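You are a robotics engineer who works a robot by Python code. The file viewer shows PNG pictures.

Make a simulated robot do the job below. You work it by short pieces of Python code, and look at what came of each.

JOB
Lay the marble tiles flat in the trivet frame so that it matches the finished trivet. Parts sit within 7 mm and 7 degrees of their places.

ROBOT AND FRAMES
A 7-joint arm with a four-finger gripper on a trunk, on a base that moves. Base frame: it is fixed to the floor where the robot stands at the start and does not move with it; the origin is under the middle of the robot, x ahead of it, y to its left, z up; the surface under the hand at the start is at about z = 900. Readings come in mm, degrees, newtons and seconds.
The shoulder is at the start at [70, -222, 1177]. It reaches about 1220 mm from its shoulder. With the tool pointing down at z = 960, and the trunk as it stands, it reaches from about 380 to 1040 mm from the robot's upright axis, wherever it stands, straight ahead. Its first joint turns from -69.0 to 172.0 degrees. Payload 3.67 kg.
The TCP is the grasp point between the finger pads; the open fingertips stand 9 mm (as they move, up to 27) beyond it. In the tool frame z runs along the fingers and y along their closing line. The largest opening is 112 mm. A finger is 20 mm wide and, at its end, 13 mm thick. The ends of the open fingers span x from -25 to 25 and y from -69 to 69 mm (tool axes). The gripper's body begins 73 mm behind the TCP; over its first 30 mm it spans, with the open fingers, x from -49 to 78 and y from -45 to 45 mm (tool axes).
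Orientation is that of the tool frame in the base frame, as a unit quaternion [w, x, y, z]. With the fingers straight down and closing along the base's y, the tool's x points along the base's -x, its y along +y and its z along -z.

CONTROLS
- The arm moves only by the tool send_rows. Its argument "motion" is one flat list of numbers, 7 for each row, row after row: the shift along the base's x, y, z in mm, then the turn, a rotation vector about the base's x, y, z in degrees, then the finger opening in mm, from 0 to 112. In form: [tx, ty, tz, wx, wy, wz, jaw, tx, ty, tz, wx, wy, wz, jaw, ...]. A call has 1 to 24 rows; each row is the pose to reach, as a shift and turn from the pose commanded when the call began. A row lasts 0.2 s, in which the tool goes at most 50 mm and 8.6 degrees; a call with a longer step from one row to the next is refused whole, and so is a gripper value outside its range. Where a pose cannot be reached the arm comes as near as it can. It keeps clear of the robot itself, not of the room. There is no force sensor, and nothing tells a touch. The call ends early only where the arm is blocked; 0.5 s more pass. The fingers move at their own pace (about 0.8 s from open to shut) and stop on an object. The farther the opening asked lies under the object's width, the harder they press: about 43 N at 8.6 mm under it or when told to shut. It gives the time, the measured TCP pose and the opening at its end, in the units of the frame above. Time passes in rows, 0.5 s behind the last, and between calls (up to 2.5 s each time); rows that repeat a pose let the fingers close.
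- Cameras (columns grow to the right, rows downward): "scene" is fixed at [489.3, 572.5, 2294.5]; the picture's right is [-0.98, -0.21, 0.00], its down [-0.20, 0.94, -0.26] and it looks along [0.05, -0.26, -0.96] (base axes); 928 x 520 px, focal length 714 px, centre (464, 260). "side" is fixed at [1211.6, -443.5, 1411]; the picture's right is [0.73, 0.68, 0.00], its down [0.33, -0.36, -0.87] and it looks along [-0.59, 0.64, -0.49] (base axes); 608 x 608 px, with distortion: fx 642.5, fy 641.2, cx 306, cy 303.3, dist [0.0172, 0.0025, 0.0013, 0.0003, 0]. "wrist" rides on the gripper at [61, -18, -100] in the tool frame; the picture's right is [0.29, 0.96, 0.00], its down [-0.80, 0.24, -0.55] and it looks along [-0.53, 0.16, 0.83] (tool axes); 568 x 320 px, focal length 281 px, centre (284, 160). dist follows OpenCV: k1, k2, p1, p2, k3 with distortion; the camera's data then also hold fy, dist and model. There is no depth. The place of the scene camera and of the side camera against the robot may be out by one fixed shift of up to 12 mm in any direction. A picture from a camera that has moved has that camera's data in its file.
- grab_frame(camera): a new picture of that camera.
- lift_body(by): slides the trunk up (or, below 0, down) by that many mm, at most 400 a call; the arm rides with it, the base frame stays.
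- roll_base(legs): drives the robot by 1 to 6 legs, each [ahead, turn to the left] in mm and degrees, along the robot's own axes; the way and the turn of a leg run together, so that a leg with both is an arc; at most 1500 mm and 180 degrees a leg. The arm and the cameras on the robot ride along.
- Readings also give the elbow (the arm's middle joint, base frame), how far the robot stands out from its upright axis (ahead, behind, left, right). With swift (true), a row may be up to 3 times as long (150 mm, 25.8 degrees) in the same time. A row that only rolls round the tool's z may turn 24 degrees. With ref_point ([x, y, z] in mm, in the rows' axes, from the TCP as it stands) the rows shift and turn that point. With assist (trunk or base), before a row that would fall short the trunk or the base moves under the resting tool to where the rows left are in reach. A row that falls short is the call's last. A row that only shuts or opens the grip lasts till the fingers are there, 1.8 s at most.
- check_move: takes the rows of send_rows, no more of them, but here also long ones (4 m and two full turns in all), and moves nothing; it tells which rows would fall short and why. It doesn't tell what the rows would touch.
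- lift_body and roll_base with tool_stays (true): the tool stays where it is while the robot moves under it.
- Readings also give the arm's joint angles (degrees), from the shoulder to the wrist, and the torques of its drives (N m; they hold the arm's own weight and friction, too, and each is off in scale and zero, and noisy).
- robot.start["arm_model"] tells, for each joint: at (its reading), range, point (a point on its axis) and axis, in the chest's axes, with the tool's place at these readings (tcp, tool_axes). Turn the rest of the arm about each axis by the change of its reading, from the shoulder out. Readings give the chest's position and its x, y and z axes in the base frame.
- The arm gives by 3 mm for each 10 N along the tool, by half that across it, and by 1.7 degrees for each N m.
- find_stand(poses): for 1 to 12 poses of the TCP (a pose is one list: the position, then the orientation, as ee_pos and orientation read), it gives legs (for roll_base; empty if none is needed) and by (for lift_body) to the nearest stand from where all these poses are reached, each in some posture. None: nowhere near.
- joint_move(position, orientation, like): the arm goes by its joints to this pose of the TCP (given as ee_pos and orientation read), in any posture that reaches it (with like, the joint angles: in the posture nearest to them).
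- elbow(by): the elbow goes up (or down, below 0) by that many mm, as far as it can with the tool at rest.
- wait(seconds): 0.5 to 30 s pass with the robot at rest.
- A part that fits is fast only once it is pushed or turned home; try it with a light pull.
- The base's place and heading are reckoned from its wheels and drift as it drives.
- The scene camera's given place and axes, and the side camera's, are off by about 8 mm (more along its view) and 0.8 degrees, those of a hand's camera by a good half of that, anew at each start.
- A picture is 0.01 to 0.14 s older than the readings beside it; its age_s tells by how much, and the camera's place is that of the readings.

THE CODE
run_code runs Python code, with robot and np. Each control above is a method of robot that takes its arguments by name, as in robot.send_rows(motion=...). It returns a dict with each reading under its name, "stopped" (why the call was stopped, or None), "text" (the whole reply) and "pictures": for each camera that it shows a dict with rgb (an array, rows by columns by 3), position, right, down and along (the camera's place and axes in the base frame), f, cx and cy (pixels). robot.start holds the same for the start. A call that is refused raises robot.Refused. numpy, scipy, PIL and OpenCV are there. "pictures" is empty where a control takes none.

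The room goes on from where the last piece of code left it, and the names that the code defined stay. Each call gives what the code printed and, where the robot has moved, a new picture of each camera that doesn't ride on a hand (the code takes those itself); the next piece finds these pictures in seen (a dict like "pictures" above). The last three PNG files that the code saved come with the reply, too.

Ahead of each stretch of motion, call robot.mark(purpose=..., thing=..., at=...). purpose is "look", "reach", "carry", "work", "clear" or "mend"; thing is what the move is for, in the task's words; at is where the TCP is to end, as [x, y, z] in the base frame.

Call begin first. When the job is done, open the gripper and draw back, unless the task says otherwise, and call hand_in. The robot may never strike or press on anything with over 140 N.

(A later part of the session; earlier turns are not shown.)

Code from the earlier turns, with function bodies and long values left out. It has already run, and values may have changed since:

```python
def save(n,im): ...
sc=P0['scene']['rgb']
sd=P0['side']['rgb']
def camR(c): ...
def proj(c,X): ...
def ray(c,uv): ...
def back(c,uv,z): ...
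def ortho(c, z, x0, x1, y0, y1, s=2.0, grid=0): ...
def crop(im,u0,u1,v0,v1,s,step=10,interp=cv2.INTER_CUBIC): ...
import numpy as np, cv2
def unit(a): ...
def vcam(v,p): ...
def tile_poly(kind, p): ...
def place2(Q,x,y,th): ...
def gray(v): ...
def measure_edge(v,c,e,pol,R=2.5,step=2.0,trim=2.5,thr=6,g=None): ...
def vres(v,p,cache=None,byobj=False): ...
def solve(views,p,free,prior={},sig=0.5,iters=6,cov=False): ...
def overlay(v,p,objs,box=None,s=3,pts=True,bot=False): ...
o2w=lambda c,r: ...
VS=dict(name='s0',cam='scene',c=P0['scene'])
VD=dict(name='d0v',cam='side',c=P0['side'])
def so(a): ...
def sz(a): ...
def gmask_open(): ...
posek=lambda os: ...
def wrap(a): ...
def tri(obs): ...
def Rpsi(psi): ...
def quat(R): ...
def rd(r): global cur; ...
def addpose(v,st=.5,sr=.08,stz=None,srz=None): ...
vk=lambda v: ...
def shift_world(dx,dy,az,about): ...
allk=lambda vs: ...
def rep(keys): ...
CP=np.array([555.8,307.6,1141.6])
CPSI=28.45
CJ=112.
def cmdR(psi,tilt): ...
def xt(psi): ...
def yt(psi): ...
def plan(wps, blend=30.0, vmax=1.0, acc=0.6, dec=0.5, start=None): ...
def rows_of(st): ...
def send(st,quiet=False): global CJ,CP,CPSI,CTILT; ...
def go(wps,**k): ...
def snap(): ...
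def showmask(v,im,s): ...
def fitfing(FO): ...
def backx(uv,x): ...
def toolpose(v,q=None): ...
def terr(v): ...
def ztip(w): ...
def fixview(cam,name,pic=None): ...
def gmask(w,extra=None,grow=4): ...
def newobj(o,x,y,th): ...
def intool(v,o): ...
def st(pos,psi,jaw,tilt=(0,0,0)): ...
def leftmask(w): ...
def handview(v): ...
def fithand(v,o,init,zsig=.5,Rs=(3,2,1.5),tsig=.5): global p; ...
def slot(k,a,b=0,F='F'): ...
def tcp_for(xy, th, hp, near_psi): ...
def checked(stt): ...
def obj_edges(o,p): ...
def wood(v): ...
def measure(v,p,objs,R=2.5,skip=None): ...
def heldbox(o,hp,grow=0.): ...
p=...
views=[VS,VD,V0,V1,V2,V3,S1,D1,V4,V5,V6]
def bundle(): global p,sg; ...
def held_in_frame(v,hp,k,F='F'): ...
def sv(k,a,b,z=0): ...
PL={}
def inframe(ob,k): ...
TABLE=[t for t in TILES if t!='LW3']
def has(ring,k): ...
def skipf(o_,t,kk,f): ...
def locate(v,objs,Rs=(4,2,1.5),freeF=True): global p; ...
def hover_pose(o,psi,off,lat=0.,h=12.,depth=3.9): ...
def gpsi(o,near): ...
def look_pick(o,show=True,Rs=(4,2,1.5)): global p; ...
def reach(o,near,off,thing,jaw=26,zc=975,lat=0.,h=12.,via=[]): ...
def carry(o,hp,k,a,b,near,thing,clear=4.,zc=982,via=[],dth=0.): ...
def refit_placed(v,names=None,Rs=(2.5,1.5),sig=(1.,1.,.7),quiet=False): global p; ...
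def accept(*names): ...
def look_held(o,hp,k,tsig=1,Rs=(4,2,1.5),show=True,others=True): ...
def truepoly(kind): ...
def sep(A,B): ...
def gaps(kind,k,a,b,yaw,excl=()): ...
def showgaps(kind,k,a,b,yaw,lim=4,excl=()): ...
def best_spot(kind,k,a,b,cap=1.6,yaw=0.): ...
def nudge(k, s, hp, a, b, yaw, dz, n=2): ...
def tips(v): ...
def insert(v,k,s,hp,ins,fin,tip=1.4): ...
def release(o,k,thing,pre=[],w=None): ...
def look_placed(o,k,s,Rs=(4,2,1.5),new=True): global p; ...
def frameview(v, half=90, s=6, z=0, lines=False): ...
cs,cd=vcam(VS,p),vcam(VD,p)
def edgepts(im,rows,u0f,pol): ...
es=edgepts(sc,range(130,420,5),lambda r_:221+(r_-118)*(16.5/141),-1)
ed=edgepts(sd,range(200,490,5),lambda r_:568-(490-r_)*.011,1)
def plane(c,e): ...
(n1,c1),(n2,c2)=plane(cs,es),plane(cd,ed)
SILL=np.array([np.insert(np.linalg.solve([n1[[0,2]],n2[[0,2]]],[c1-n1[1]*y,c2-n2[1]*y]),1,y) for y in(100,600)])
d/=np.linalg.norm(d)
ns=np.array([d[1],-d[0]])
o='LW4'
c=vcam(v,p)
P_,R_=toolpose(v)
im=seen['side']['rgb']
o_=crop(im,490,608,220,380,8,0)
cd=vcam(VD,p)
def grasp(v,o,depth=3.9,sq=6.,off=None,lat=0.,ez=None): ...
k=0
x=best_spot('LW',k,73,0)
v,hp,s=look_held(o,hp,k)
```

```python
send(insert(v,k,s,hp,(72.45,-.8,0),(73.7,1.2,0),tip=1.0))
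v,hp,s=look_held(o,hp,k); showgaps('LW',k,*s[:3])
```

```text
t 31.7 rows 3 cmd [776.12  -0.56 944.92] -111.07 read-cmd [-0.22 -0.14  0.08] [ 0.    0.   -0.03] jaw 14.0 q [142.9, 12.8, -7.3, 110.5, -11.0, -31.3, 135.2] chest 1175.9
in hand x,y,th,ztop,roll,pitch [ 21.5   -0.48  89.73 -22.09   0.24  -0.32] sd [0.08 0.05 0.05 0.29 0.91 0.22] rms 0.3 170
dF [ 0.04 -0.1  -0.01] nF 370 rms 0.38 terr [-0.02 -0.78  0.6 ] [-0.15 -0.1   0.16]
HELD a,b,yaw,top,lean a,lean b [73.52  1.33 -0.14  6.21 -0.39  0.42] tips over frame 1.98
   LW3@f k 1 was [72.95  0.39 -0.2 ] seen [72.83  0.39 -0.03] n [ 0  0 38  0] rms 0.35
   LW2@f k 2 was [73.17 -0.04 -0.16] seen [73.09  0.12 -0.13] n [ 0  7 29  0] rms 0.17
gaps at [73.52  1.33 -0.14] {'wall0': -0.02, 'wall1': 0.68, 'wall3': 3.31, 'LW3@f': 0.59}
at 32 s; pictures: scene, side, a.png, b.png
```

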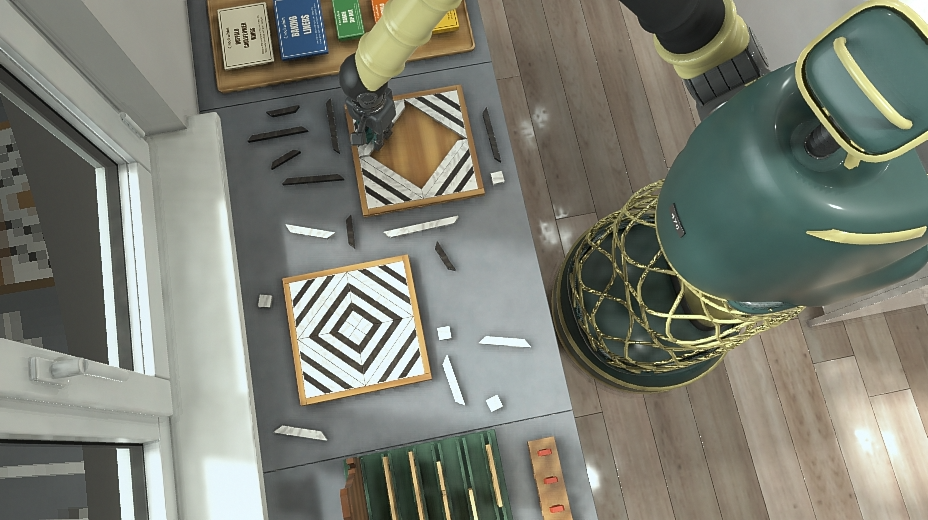

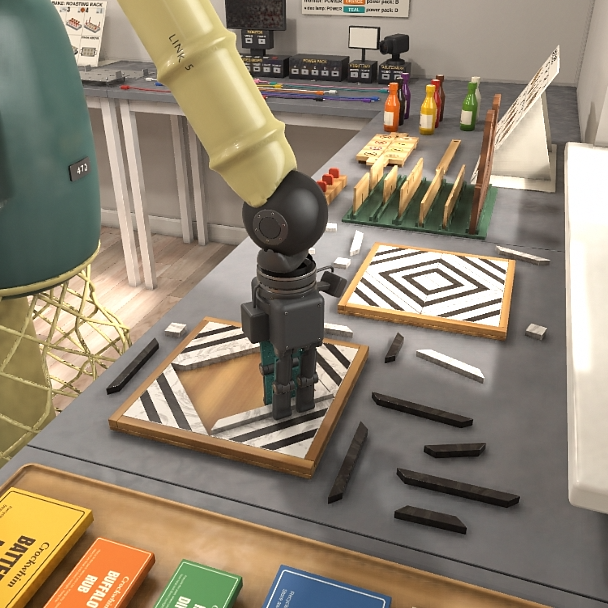

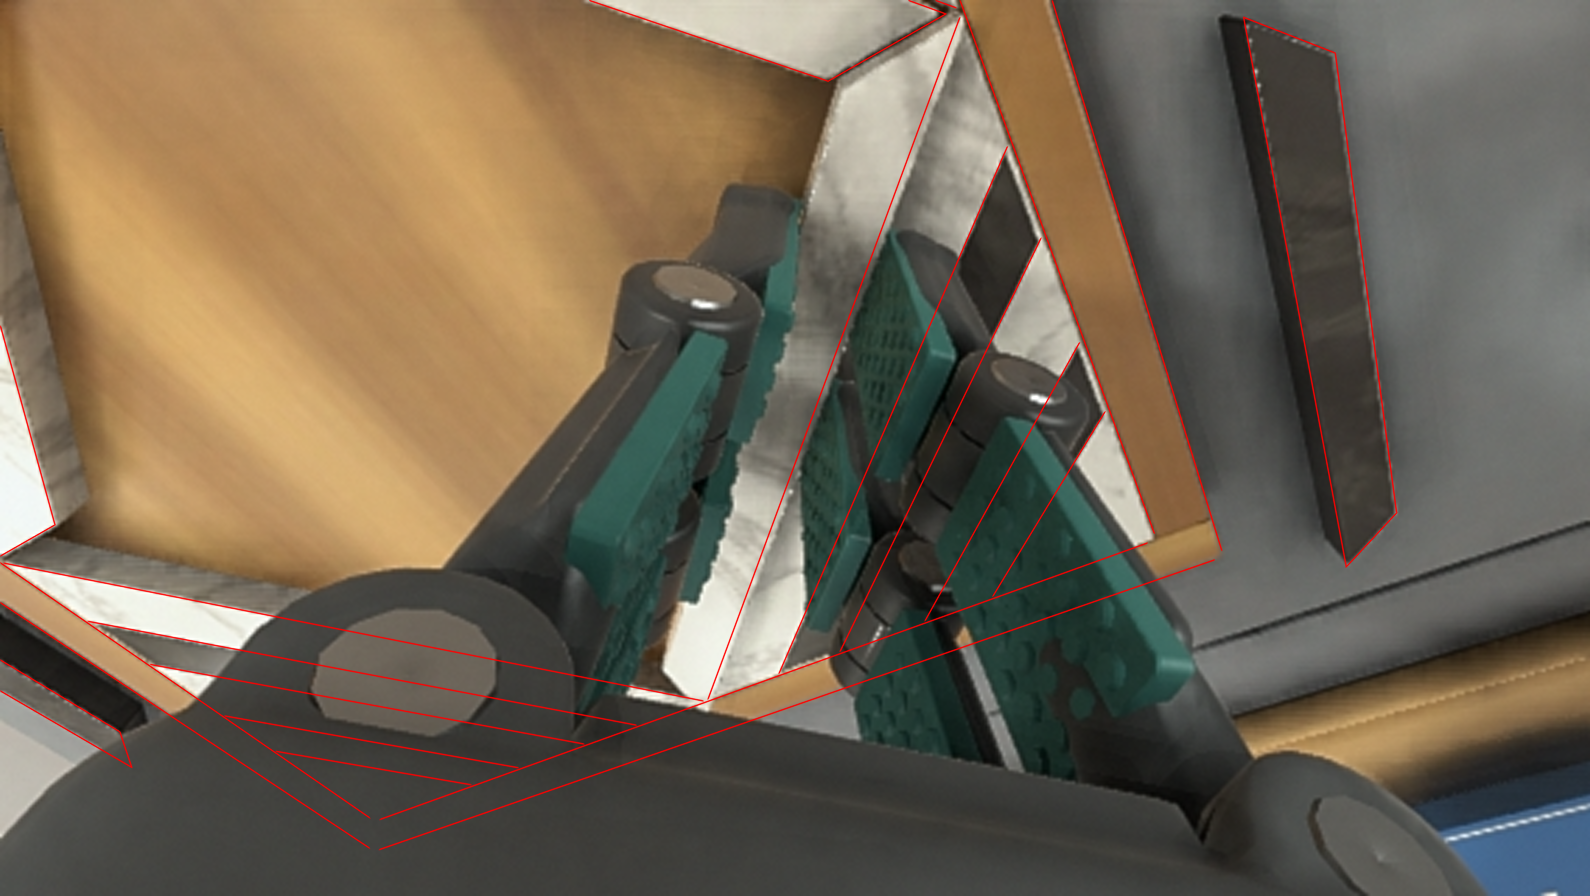

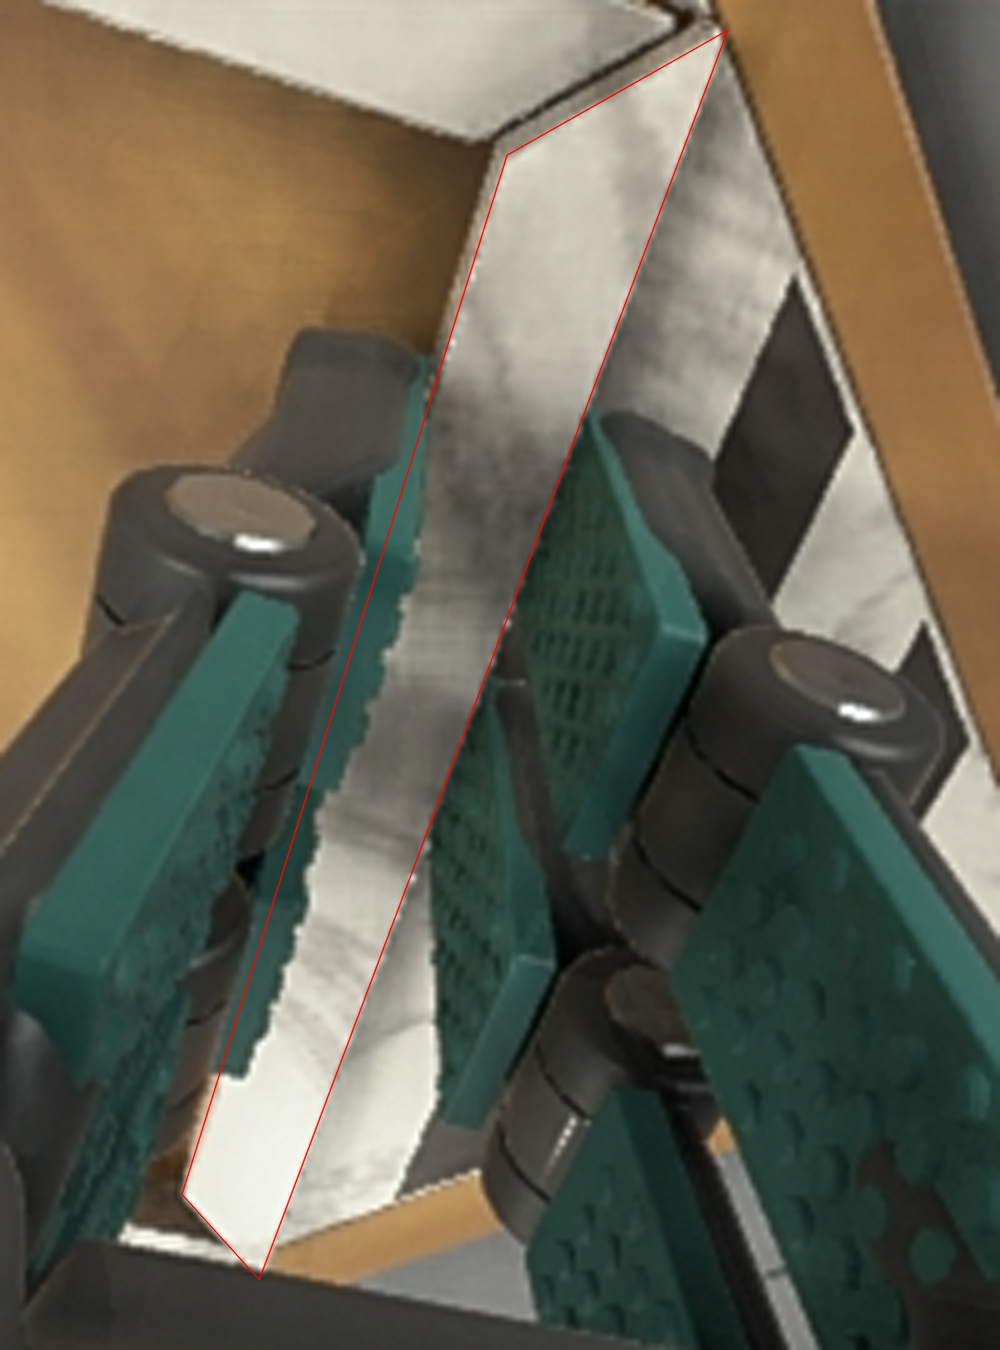

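```python
release(o,k,'long white marble tile')
v=look_placed(o,k,s); save('c.png',overlay(v,p,['F']+list(PL),None,2.2,pts=False)); views.append(v)
assert abs(inframe('LW4@f',0)[0]-73.3)<1.2
o='LW1'; reach(o,25,22,'long white marble tile')
v=look_pick(o)
```

```text
t 33.3 rows 3 cmd [776.12  -0.56 956.92] -111.07 read-cmd [1.48 0.56 0.18] [-0.06  0.09 -0.03] jaw 27.1 q [144.0, 12.7, -7.4, 110.4, -10.6, -32.6, 134.9] chest 1175.9
dF [-0.11  0.24  0.03] nF 419 rms 0.32 terr [ 0.62 -0.13  1.2 ] [-0.05 -0.06  0.13]
   LW4@f k 0 was [73.52  1.33 -0.14] seen [72.83  0.93  0.07] n [119  19  70   8] rms 0.48
   LW3@f k 1 was [72.95  0.39 -0.2 ] seen [72.92  0.99 -0.1 ] n [ 0  0 33 19] rms 0.2
   LW2@f k 2 was [73.17 -0.04 -0.16] seen [73.15 -0.13  0.1 ] n [22  8 68  0] rms 0.23
gaps at [72.83  0.93  0.07] {'wall0': 0.77, 'wall1': 1.06, 'wall3': 2.93, 'LW3@f': 0.17}
t 37.6 rows 20 cmd [622.41 154.83 942.83] 25.94 read-cmd [ 0.99 -1.03  0.37] [-0.09 -0.14 -0.17] jaw 27.1 q [139.7, 20.8, 22.9, 121.4, -55.1, -37.9, 56.8] chest 1177.6
LW1 moved [ 0.18  0.29 -0.13] n 246 rms 0.29 0.28 in tool [-23.99   0.18  33.8 ] yaw err 0.03 terr [-1.63 -0.78  0.01] [-0.17 -0.11 -0.15] sd z 0.1
at 38 s; pictures: scene, side, b.png, c.png, a.png
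```

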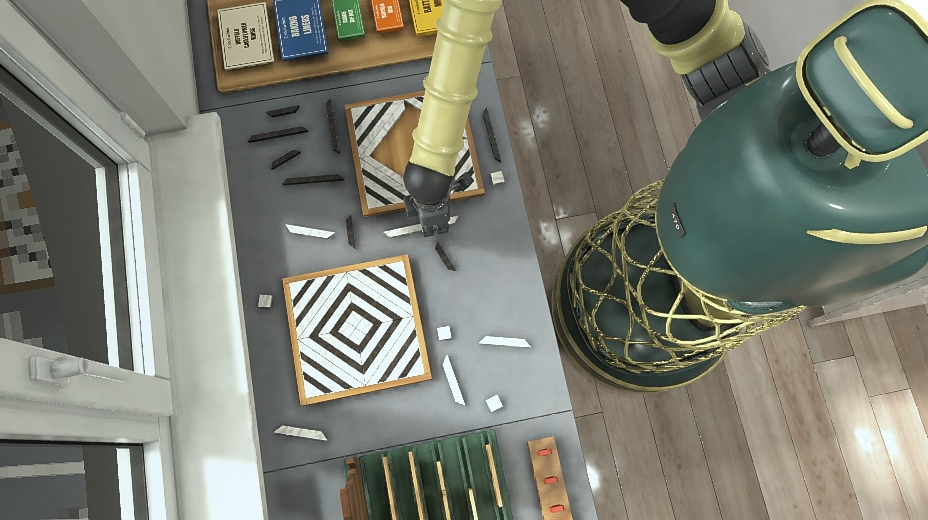

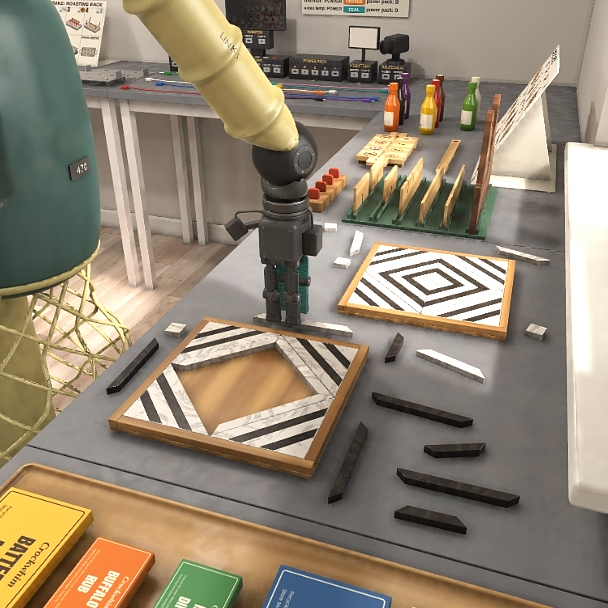

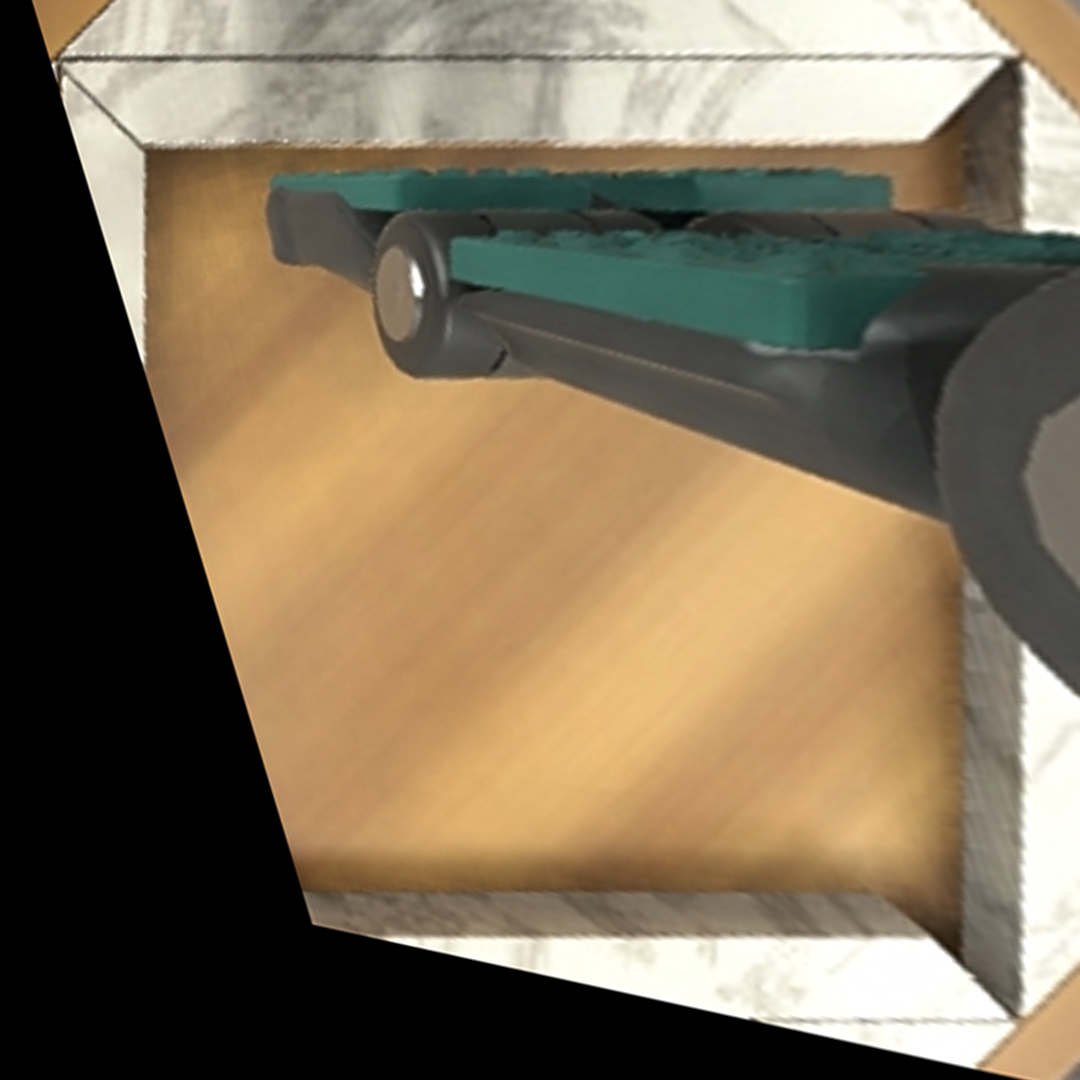

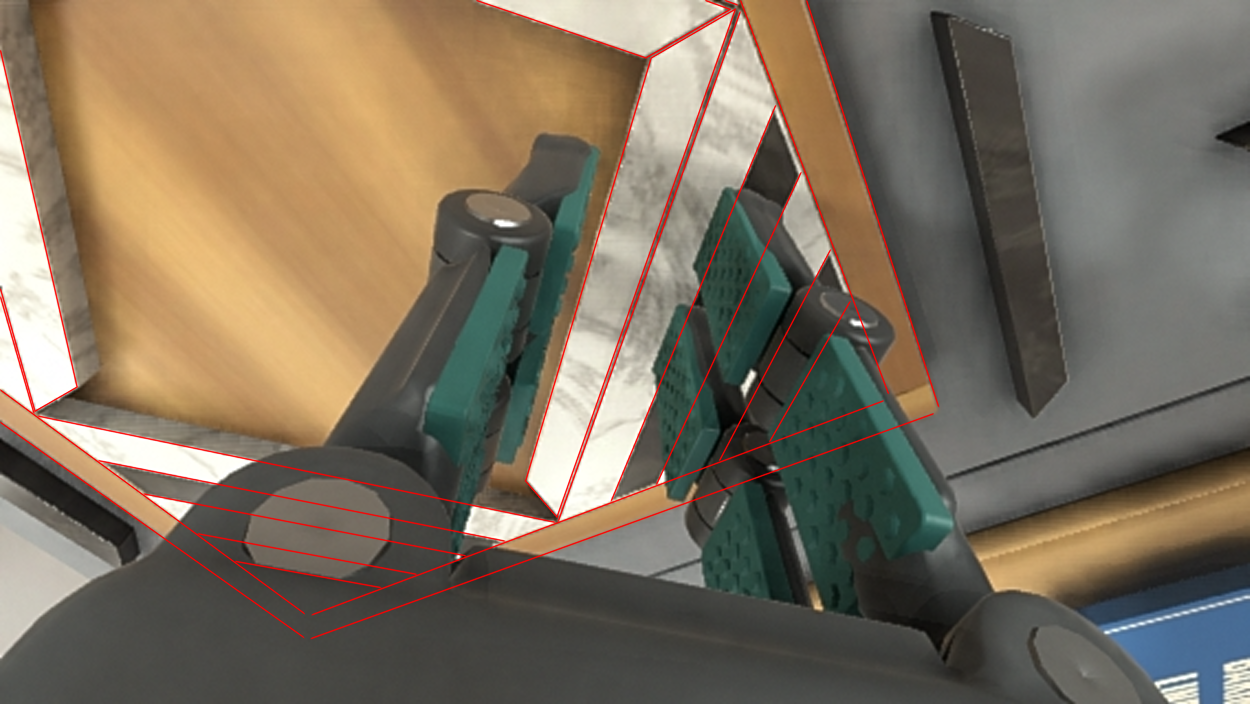

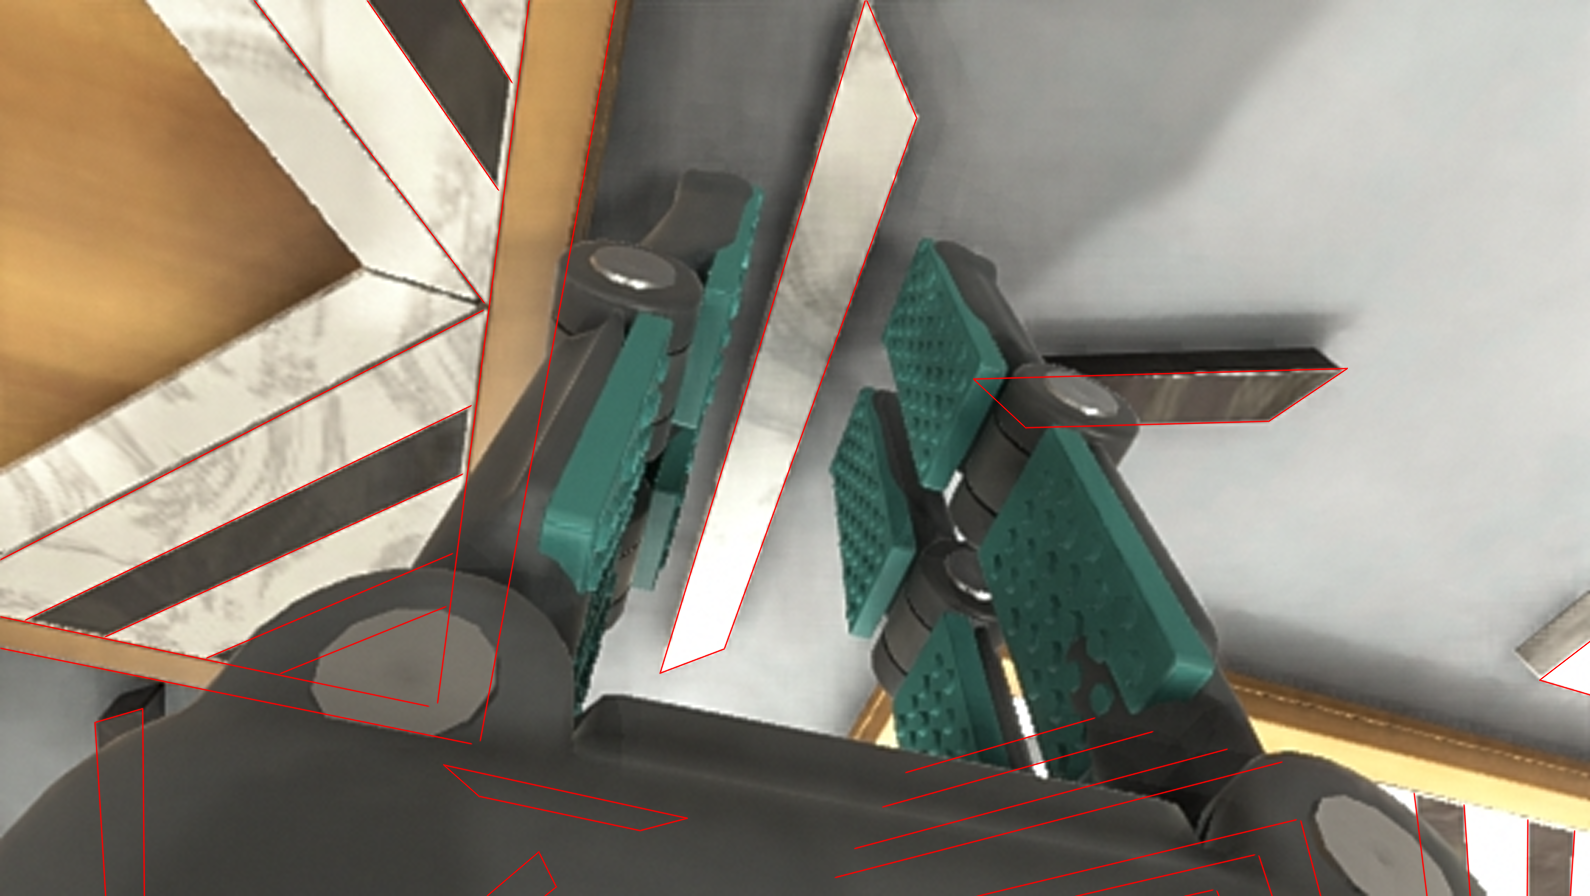

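```python
newobj('LW3@f',*slot(1,72.95,.7)[0],p['F.th']+90-.12)
k=3; x=best_spot('LW',k,73,0)
hp=grasp(v,o,off=22.5); print(hp)
carry(o,hp,k,x[0],x[1],-21,'long white marble tile',clear=3.5)
v,hp,s=look_held(o,hp,k); showgaps('LW',k,*s[:3])
```

```text
gaps at [72.6   0.23 -0.  ] {'wall0': 1.77, 'wall2': 2.22, 'wall3': 1.09, 'LW2@f': 1.13, 'LW4@f': 1.14}
t 39.1 rows 4 cmd [623.67 155.64 931.07] 25.97 read-cmd [ 0.03 -1.24 -0.37] [-0.09 -0.14 -0.2 ] jaw 14.1 q [138.6, 20.2, 22.4, 121.0, -55.5, -36.7, 57.0] chest 1177.6
[ 22.5    0.   -90.   -22.37   0.     0.  ]
t 42.3 rows 10 cmd [652.08 -55.73 952.03] -21.04 read-cmd [ 1.52 -0.37  0.27] [ 0.    0.   -0.17] jaw 14.1 q [154.1, 28.3, -3.1, 129.1, -51.1, -31.3, 80.0] chest 1177.6
in hand x,y,th,ztop,roll,pitch [ 21.64  -0.36 -90.11 -22.62  -0.28  -0.12] sd [0.09 0.06 0.05 0.3  0.91 0.2 ] rms 0.34 154
dF [ 0.12 -0.16 -0.  ] nF 550 rms 0.29 terr [-0.78 -0.4   0.55] [-0.18 -0.16 -0.16]
HELD a,b,yaw,top,lean a,lean b [73.54 -1.2  -0.27 12.79 -0.4  -0.33] tips over frame 9.04
   LW3@f k 1 was [72.95  0.7  -0.12] seen [72.66  0.7   0.07] n [67  0 73  0] rms 0.13
   LW2@f k 2 was [73.17 -0.04 -0.16] seen [73.26 -0.04 -0.2 ] n [117   0 117   0] rms 0.23
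   LW4@f k 0 was [72.83  0.93  0.07] seen [73.04  0.93  0.21] n [16  0 12  0] rms 0.28
gaps at [73.54 -1.2  -0.27] {'wall0': 3.23, 'wall2': 0.76, 'wall3': -0.21, 'LW2@f': 0.55, 'LW4@f': 3.0}
at 42 s; pictures: scene, side, a.png, b.png
```

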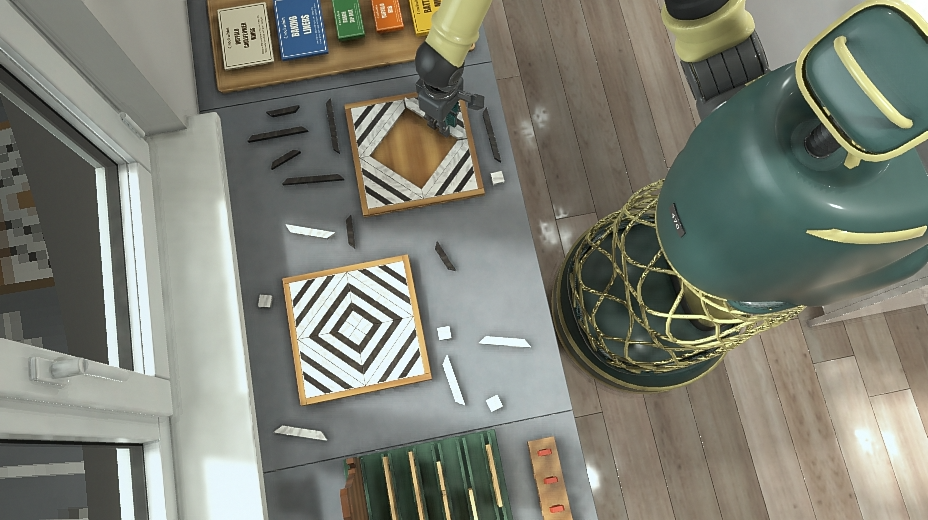

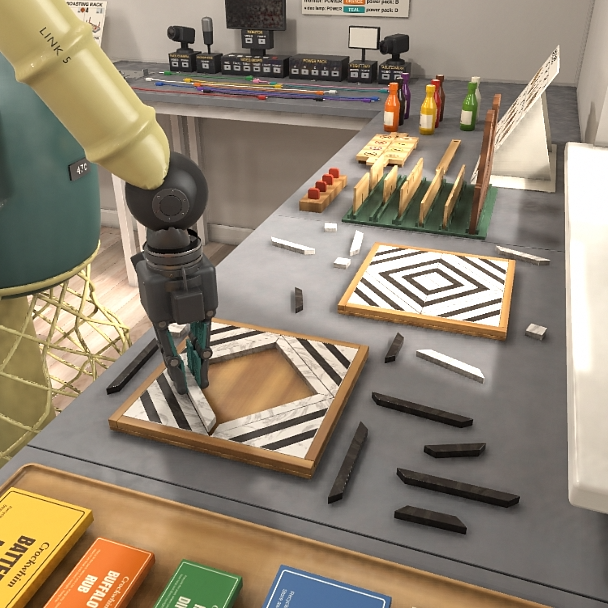

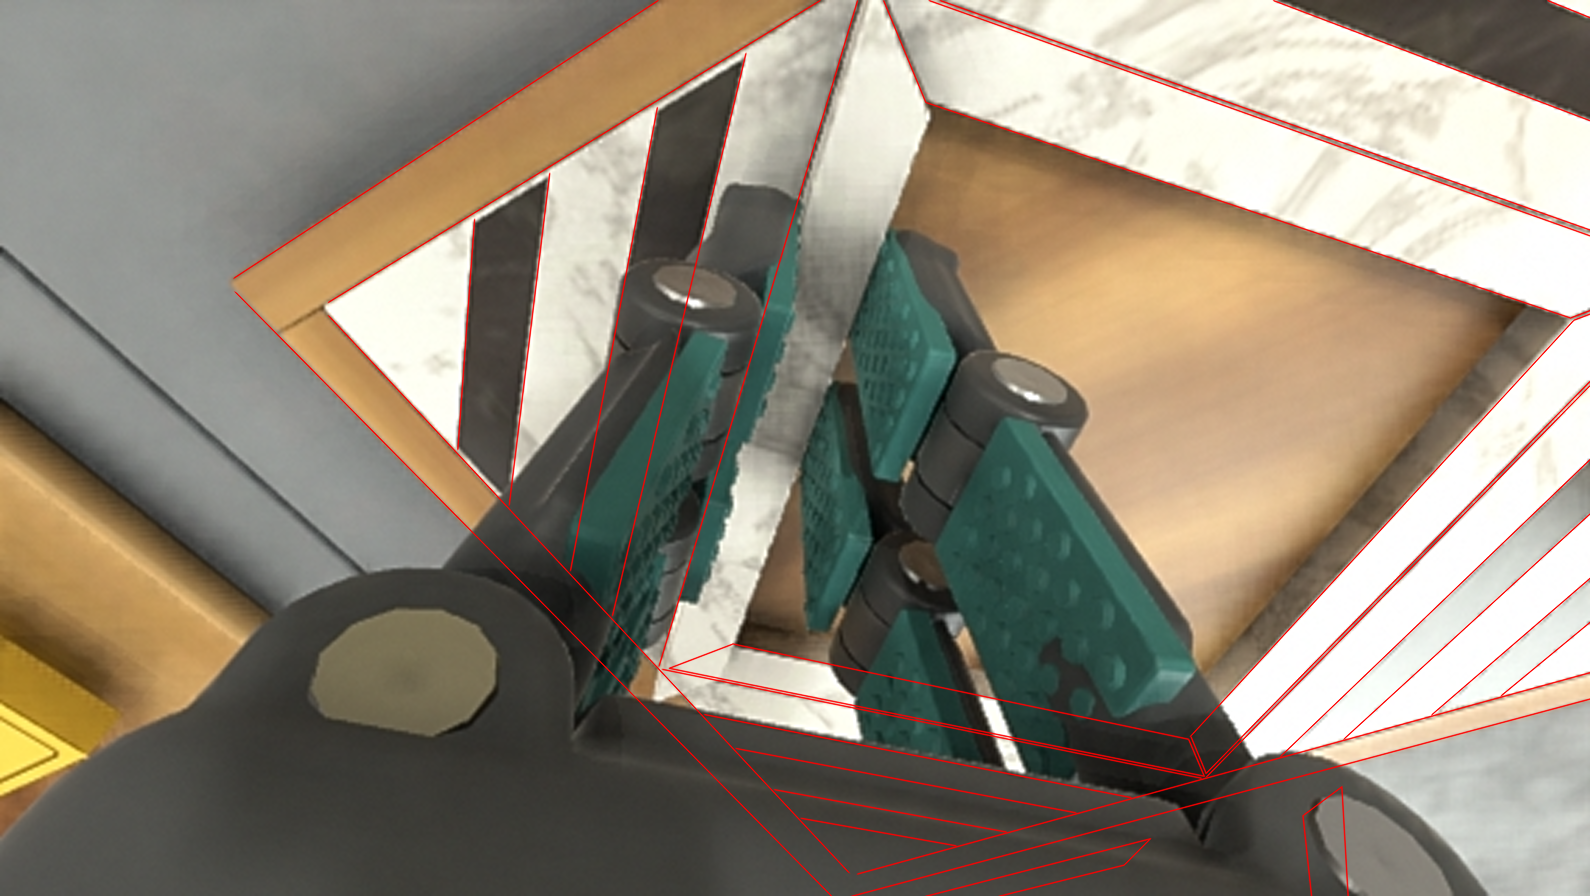

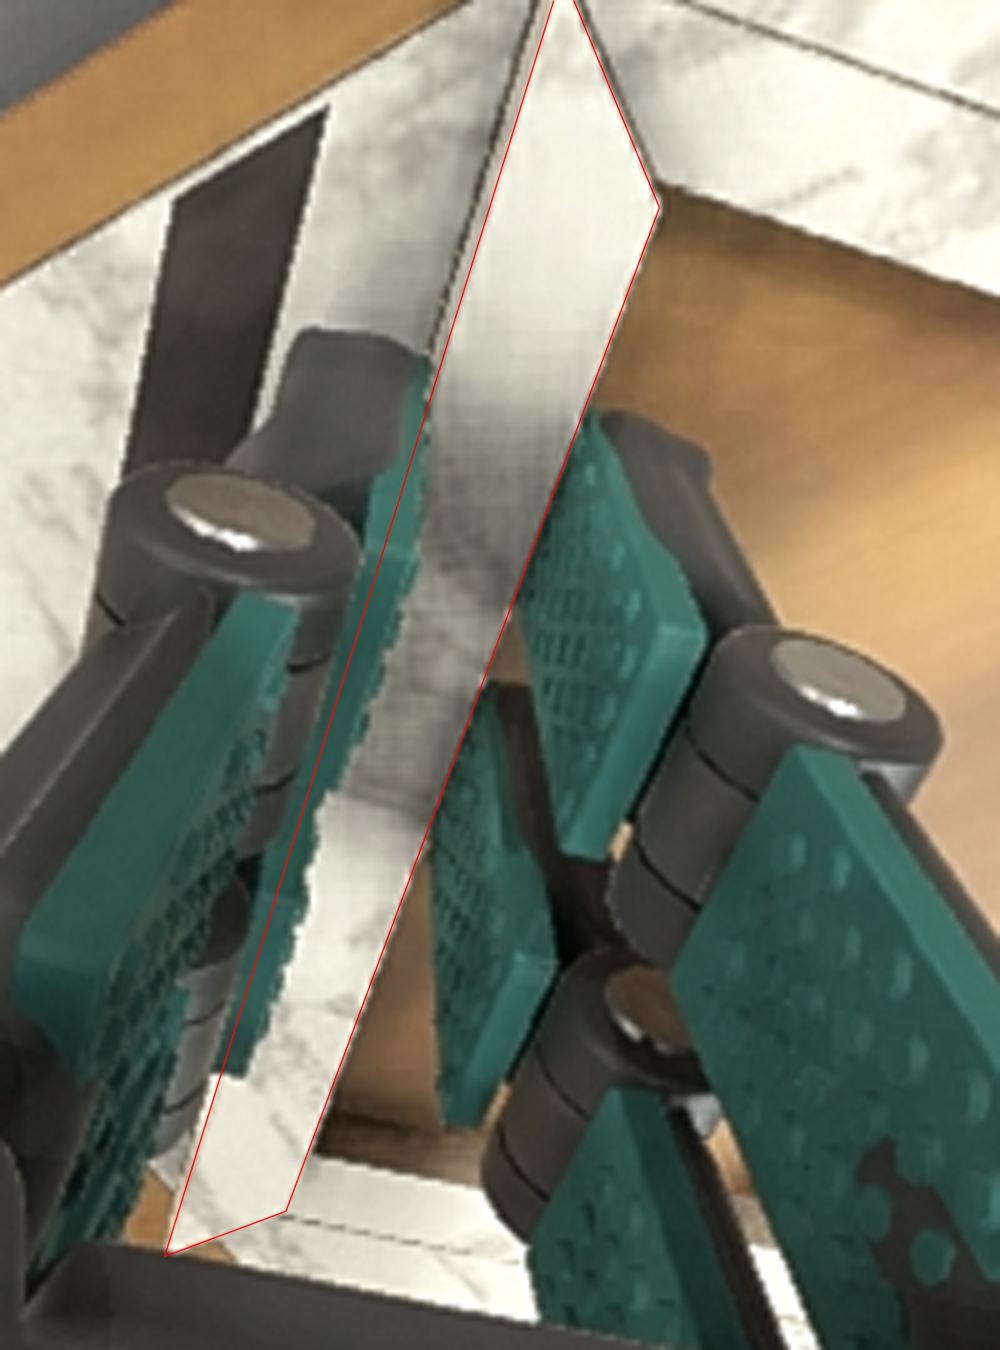

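```python
send(nudge(k,s,hp,72.7,0.1,-.05,-2.3))
v,hp,s=look_held(o,hp,k); showgaps('LW',k,*s[:3])
```

```text
t 43.2 rows 2 cmd [653.56 -55.5  949.73] -20.81 read-cmd [ 0.94 -1.6   0.77] [0.02 0.11 0.19] jaw 14.1 q [153.8, 28.5, -3.0, 128.7, -51.2, -31.3, 79.4] chest 1177.6
in hand x,y,th,ztop,roll,pitch [ 21.62  -0.3  -90.12 -22.85  -0.53  -0.32] sd [0.08 0.06 0.05 0.29 0.9  0.2 ] rms 0.26 154
dF [-0.17 -0.12 -0.01] nF 662 rms 0.33 terr [-0.05 -0.37  1.2 ] [-0.11 -0.1   0.13]
HELD a,b,yaw,top,lean a,lean b [72.22  0.72  0.23 10.87 -0.59 -0.45] tips over frame 7.38
   LW3@f k 1 was [72.95  0.7  -0.12] seen [72.67  0.7   0.02] n [65  0 73  0] rms 0.18
   LW2@f k 2 was [73.17 -0.04 -0.16] seen [73.28 -0.04 -0.19] n [109   0 119   0] rms 0.2
   LW4@f k 0 was [72.83  0.93  0.07] seen [73.05  0.93  0.2 ] n [16  0 11  0] rms 0.29
gaps at [72.22  0.72  0.23] {'wall0': 1.25, 'wall2': 2.75, 'wall3': 1.16, 'LW2@f': 1.38, 'LW4@f': 0.3}
at 43 s; pictures: scene, side, a.png, b.png
```

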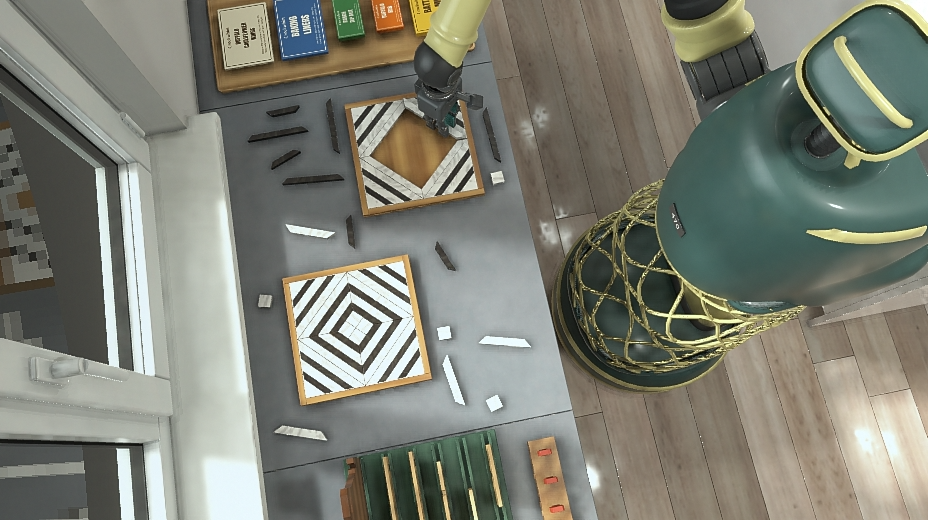

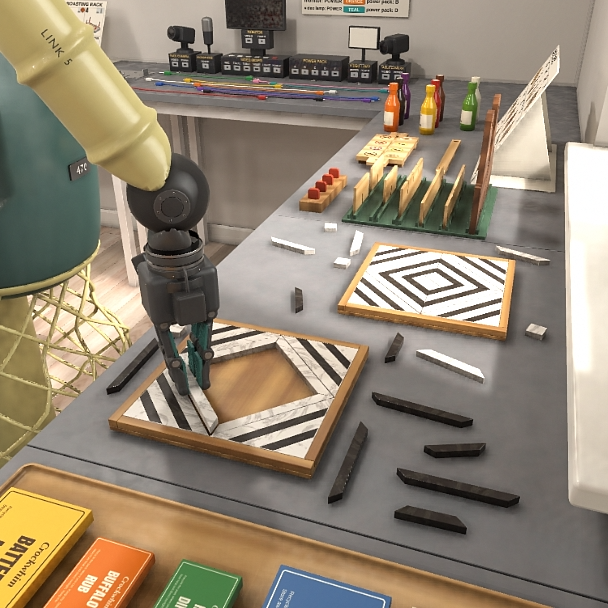

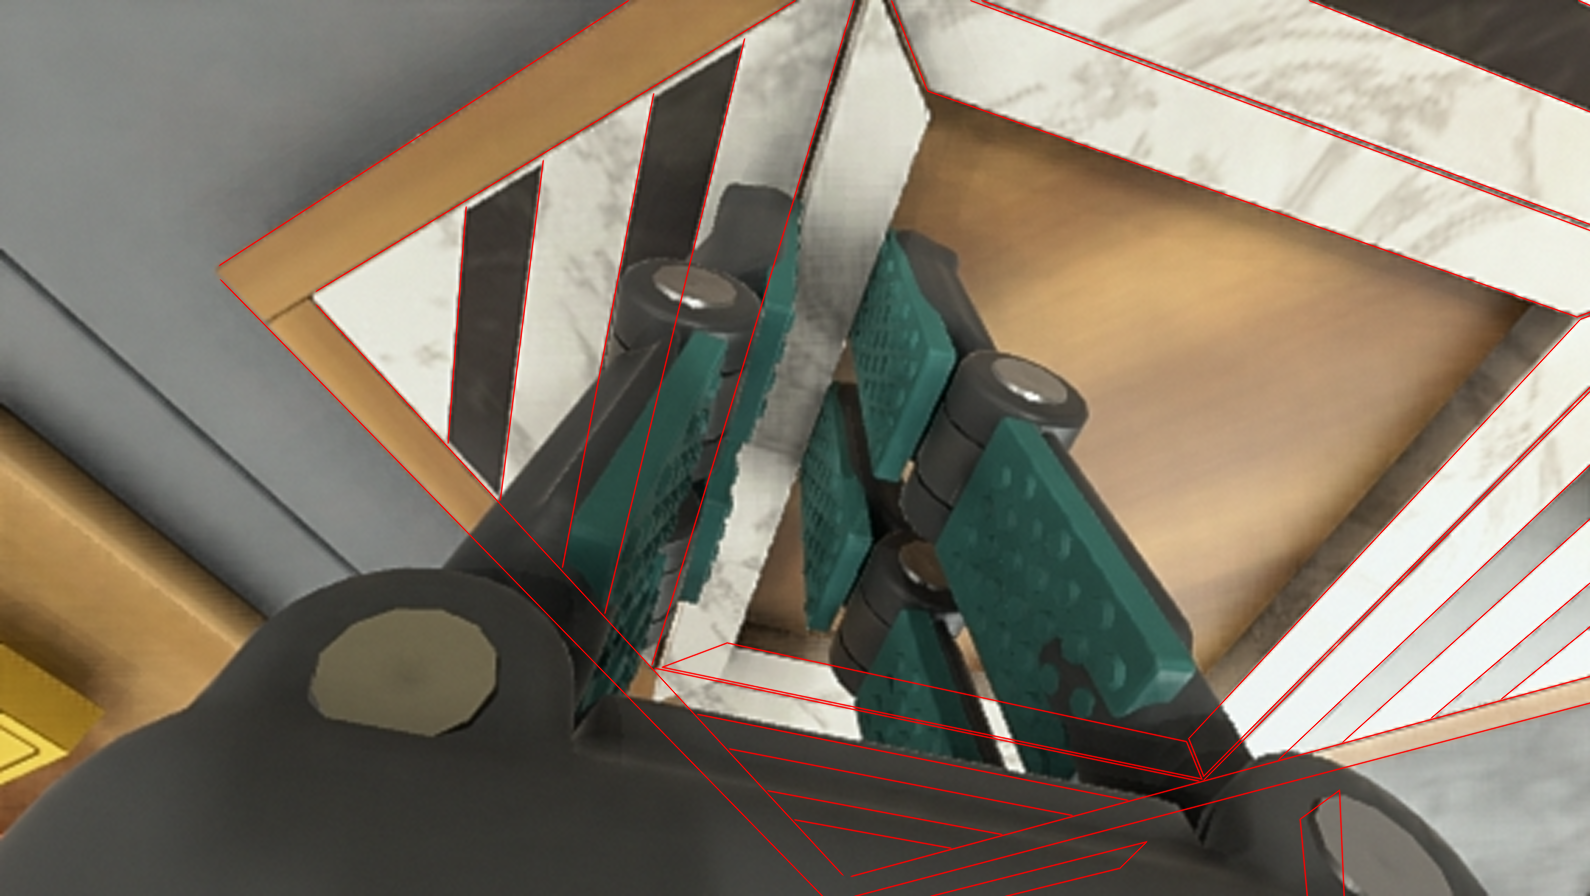

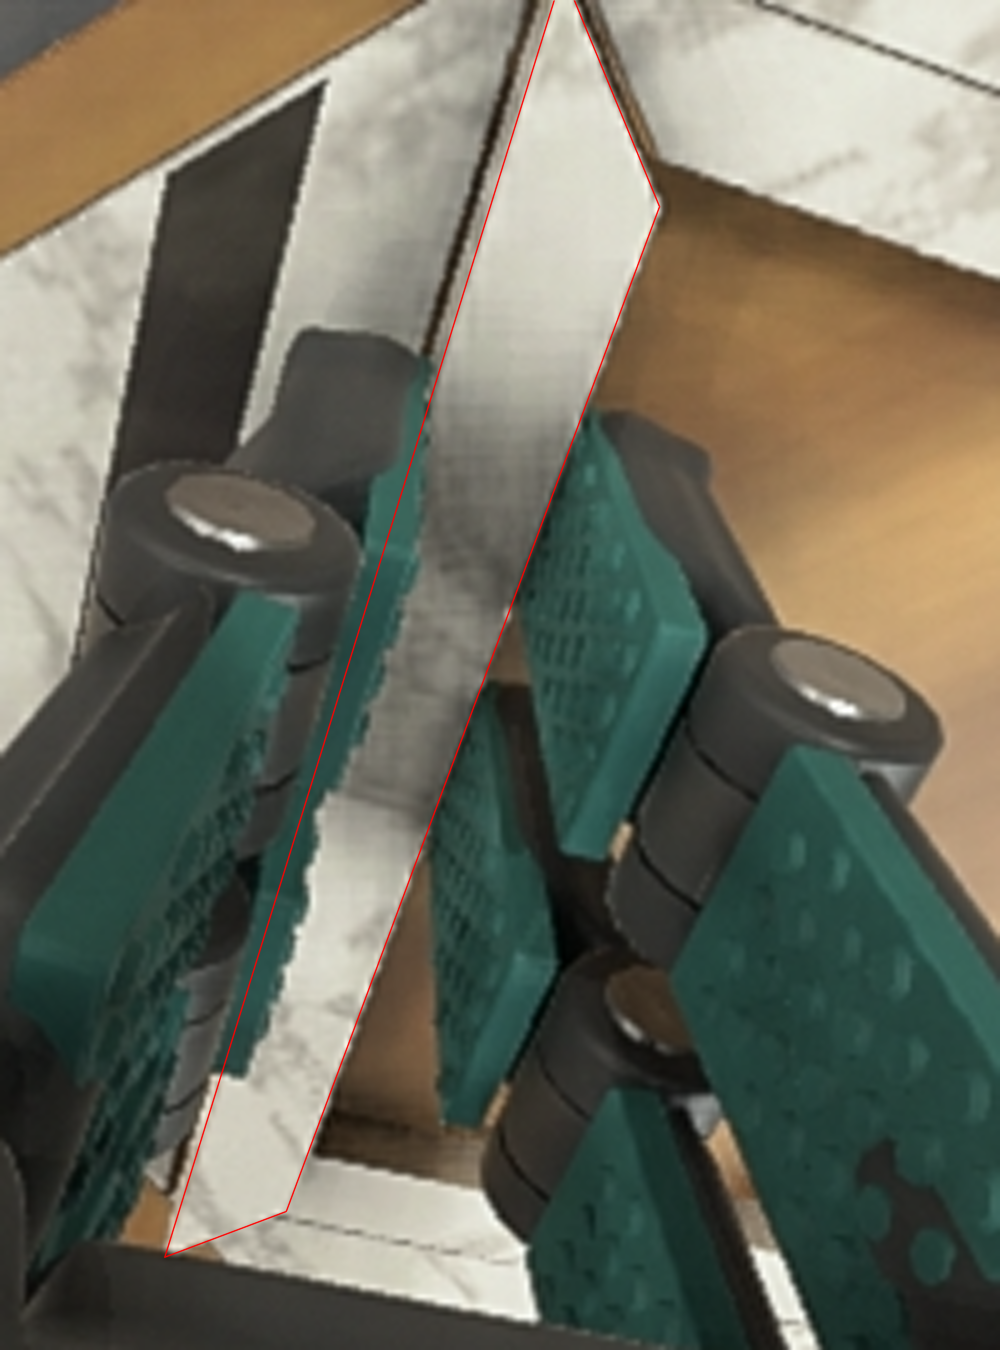

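```python
send(insert(v,k,s,hp,(72.6,.25,.1),(73.3,.1,.08),tip=1.2))
v,hp,s=look_held(o,hp,k); showgaps('LW',k,*s[:3])
```

```text
t 44.0 rows 3 cmd [652.62 -56.23 943.54] -20.96 read-cmd [-0.52  0.03  0.66] [ 0.13  0.09 -0.01] jaw 14.1 q [153.3, 28.3, -3.3, 128.9, -51.4, -30.4, 79.7] chest 1177.6
in hand x,y,th,ztop,roll,pitch [ 21.53  -0.33 -90.11 -22.86   0.15  -0.28] sd [0.08 0.05 0.05 0.28 0.88 0.19] rms 0.3 174
dF [ 0.09 -0.03 -0.  ] nF 541 rms 0.33 terr [-0.28 -0.22  1.96] [ 0.01 -0.11  0.11]
HELD a,b,yaw,top,lean a,lean b [73.24 -0.28  0.08  5.43  0.2  -0.38] tips over frame 1.96
   LW3@f k 1 was [72.95  0.7  -0.12] seen [72.69  0.7   0.09] n [61  0 70  0] rms 0.16
   LW2@f k 2 was [73.17 -0.04 -0.16] seen [73.28 -0.04 -0.21] n [113   0 120   0] rms 0.19
   LW4@f k 0 was [72.83  0.93  0.07] seen [73.26  0.93  0.25] n [12  0 14  0] rms 0.17
gaps at [73.24 -0.28  0.08] {'wall0': 2.27, 'wall2': 1.73, 'wall3': 0.35, 'LW2@f': 1.28, 'LW4@f': 1.89}
at 44 s; pictures: scene, side, a.png, b.png
```

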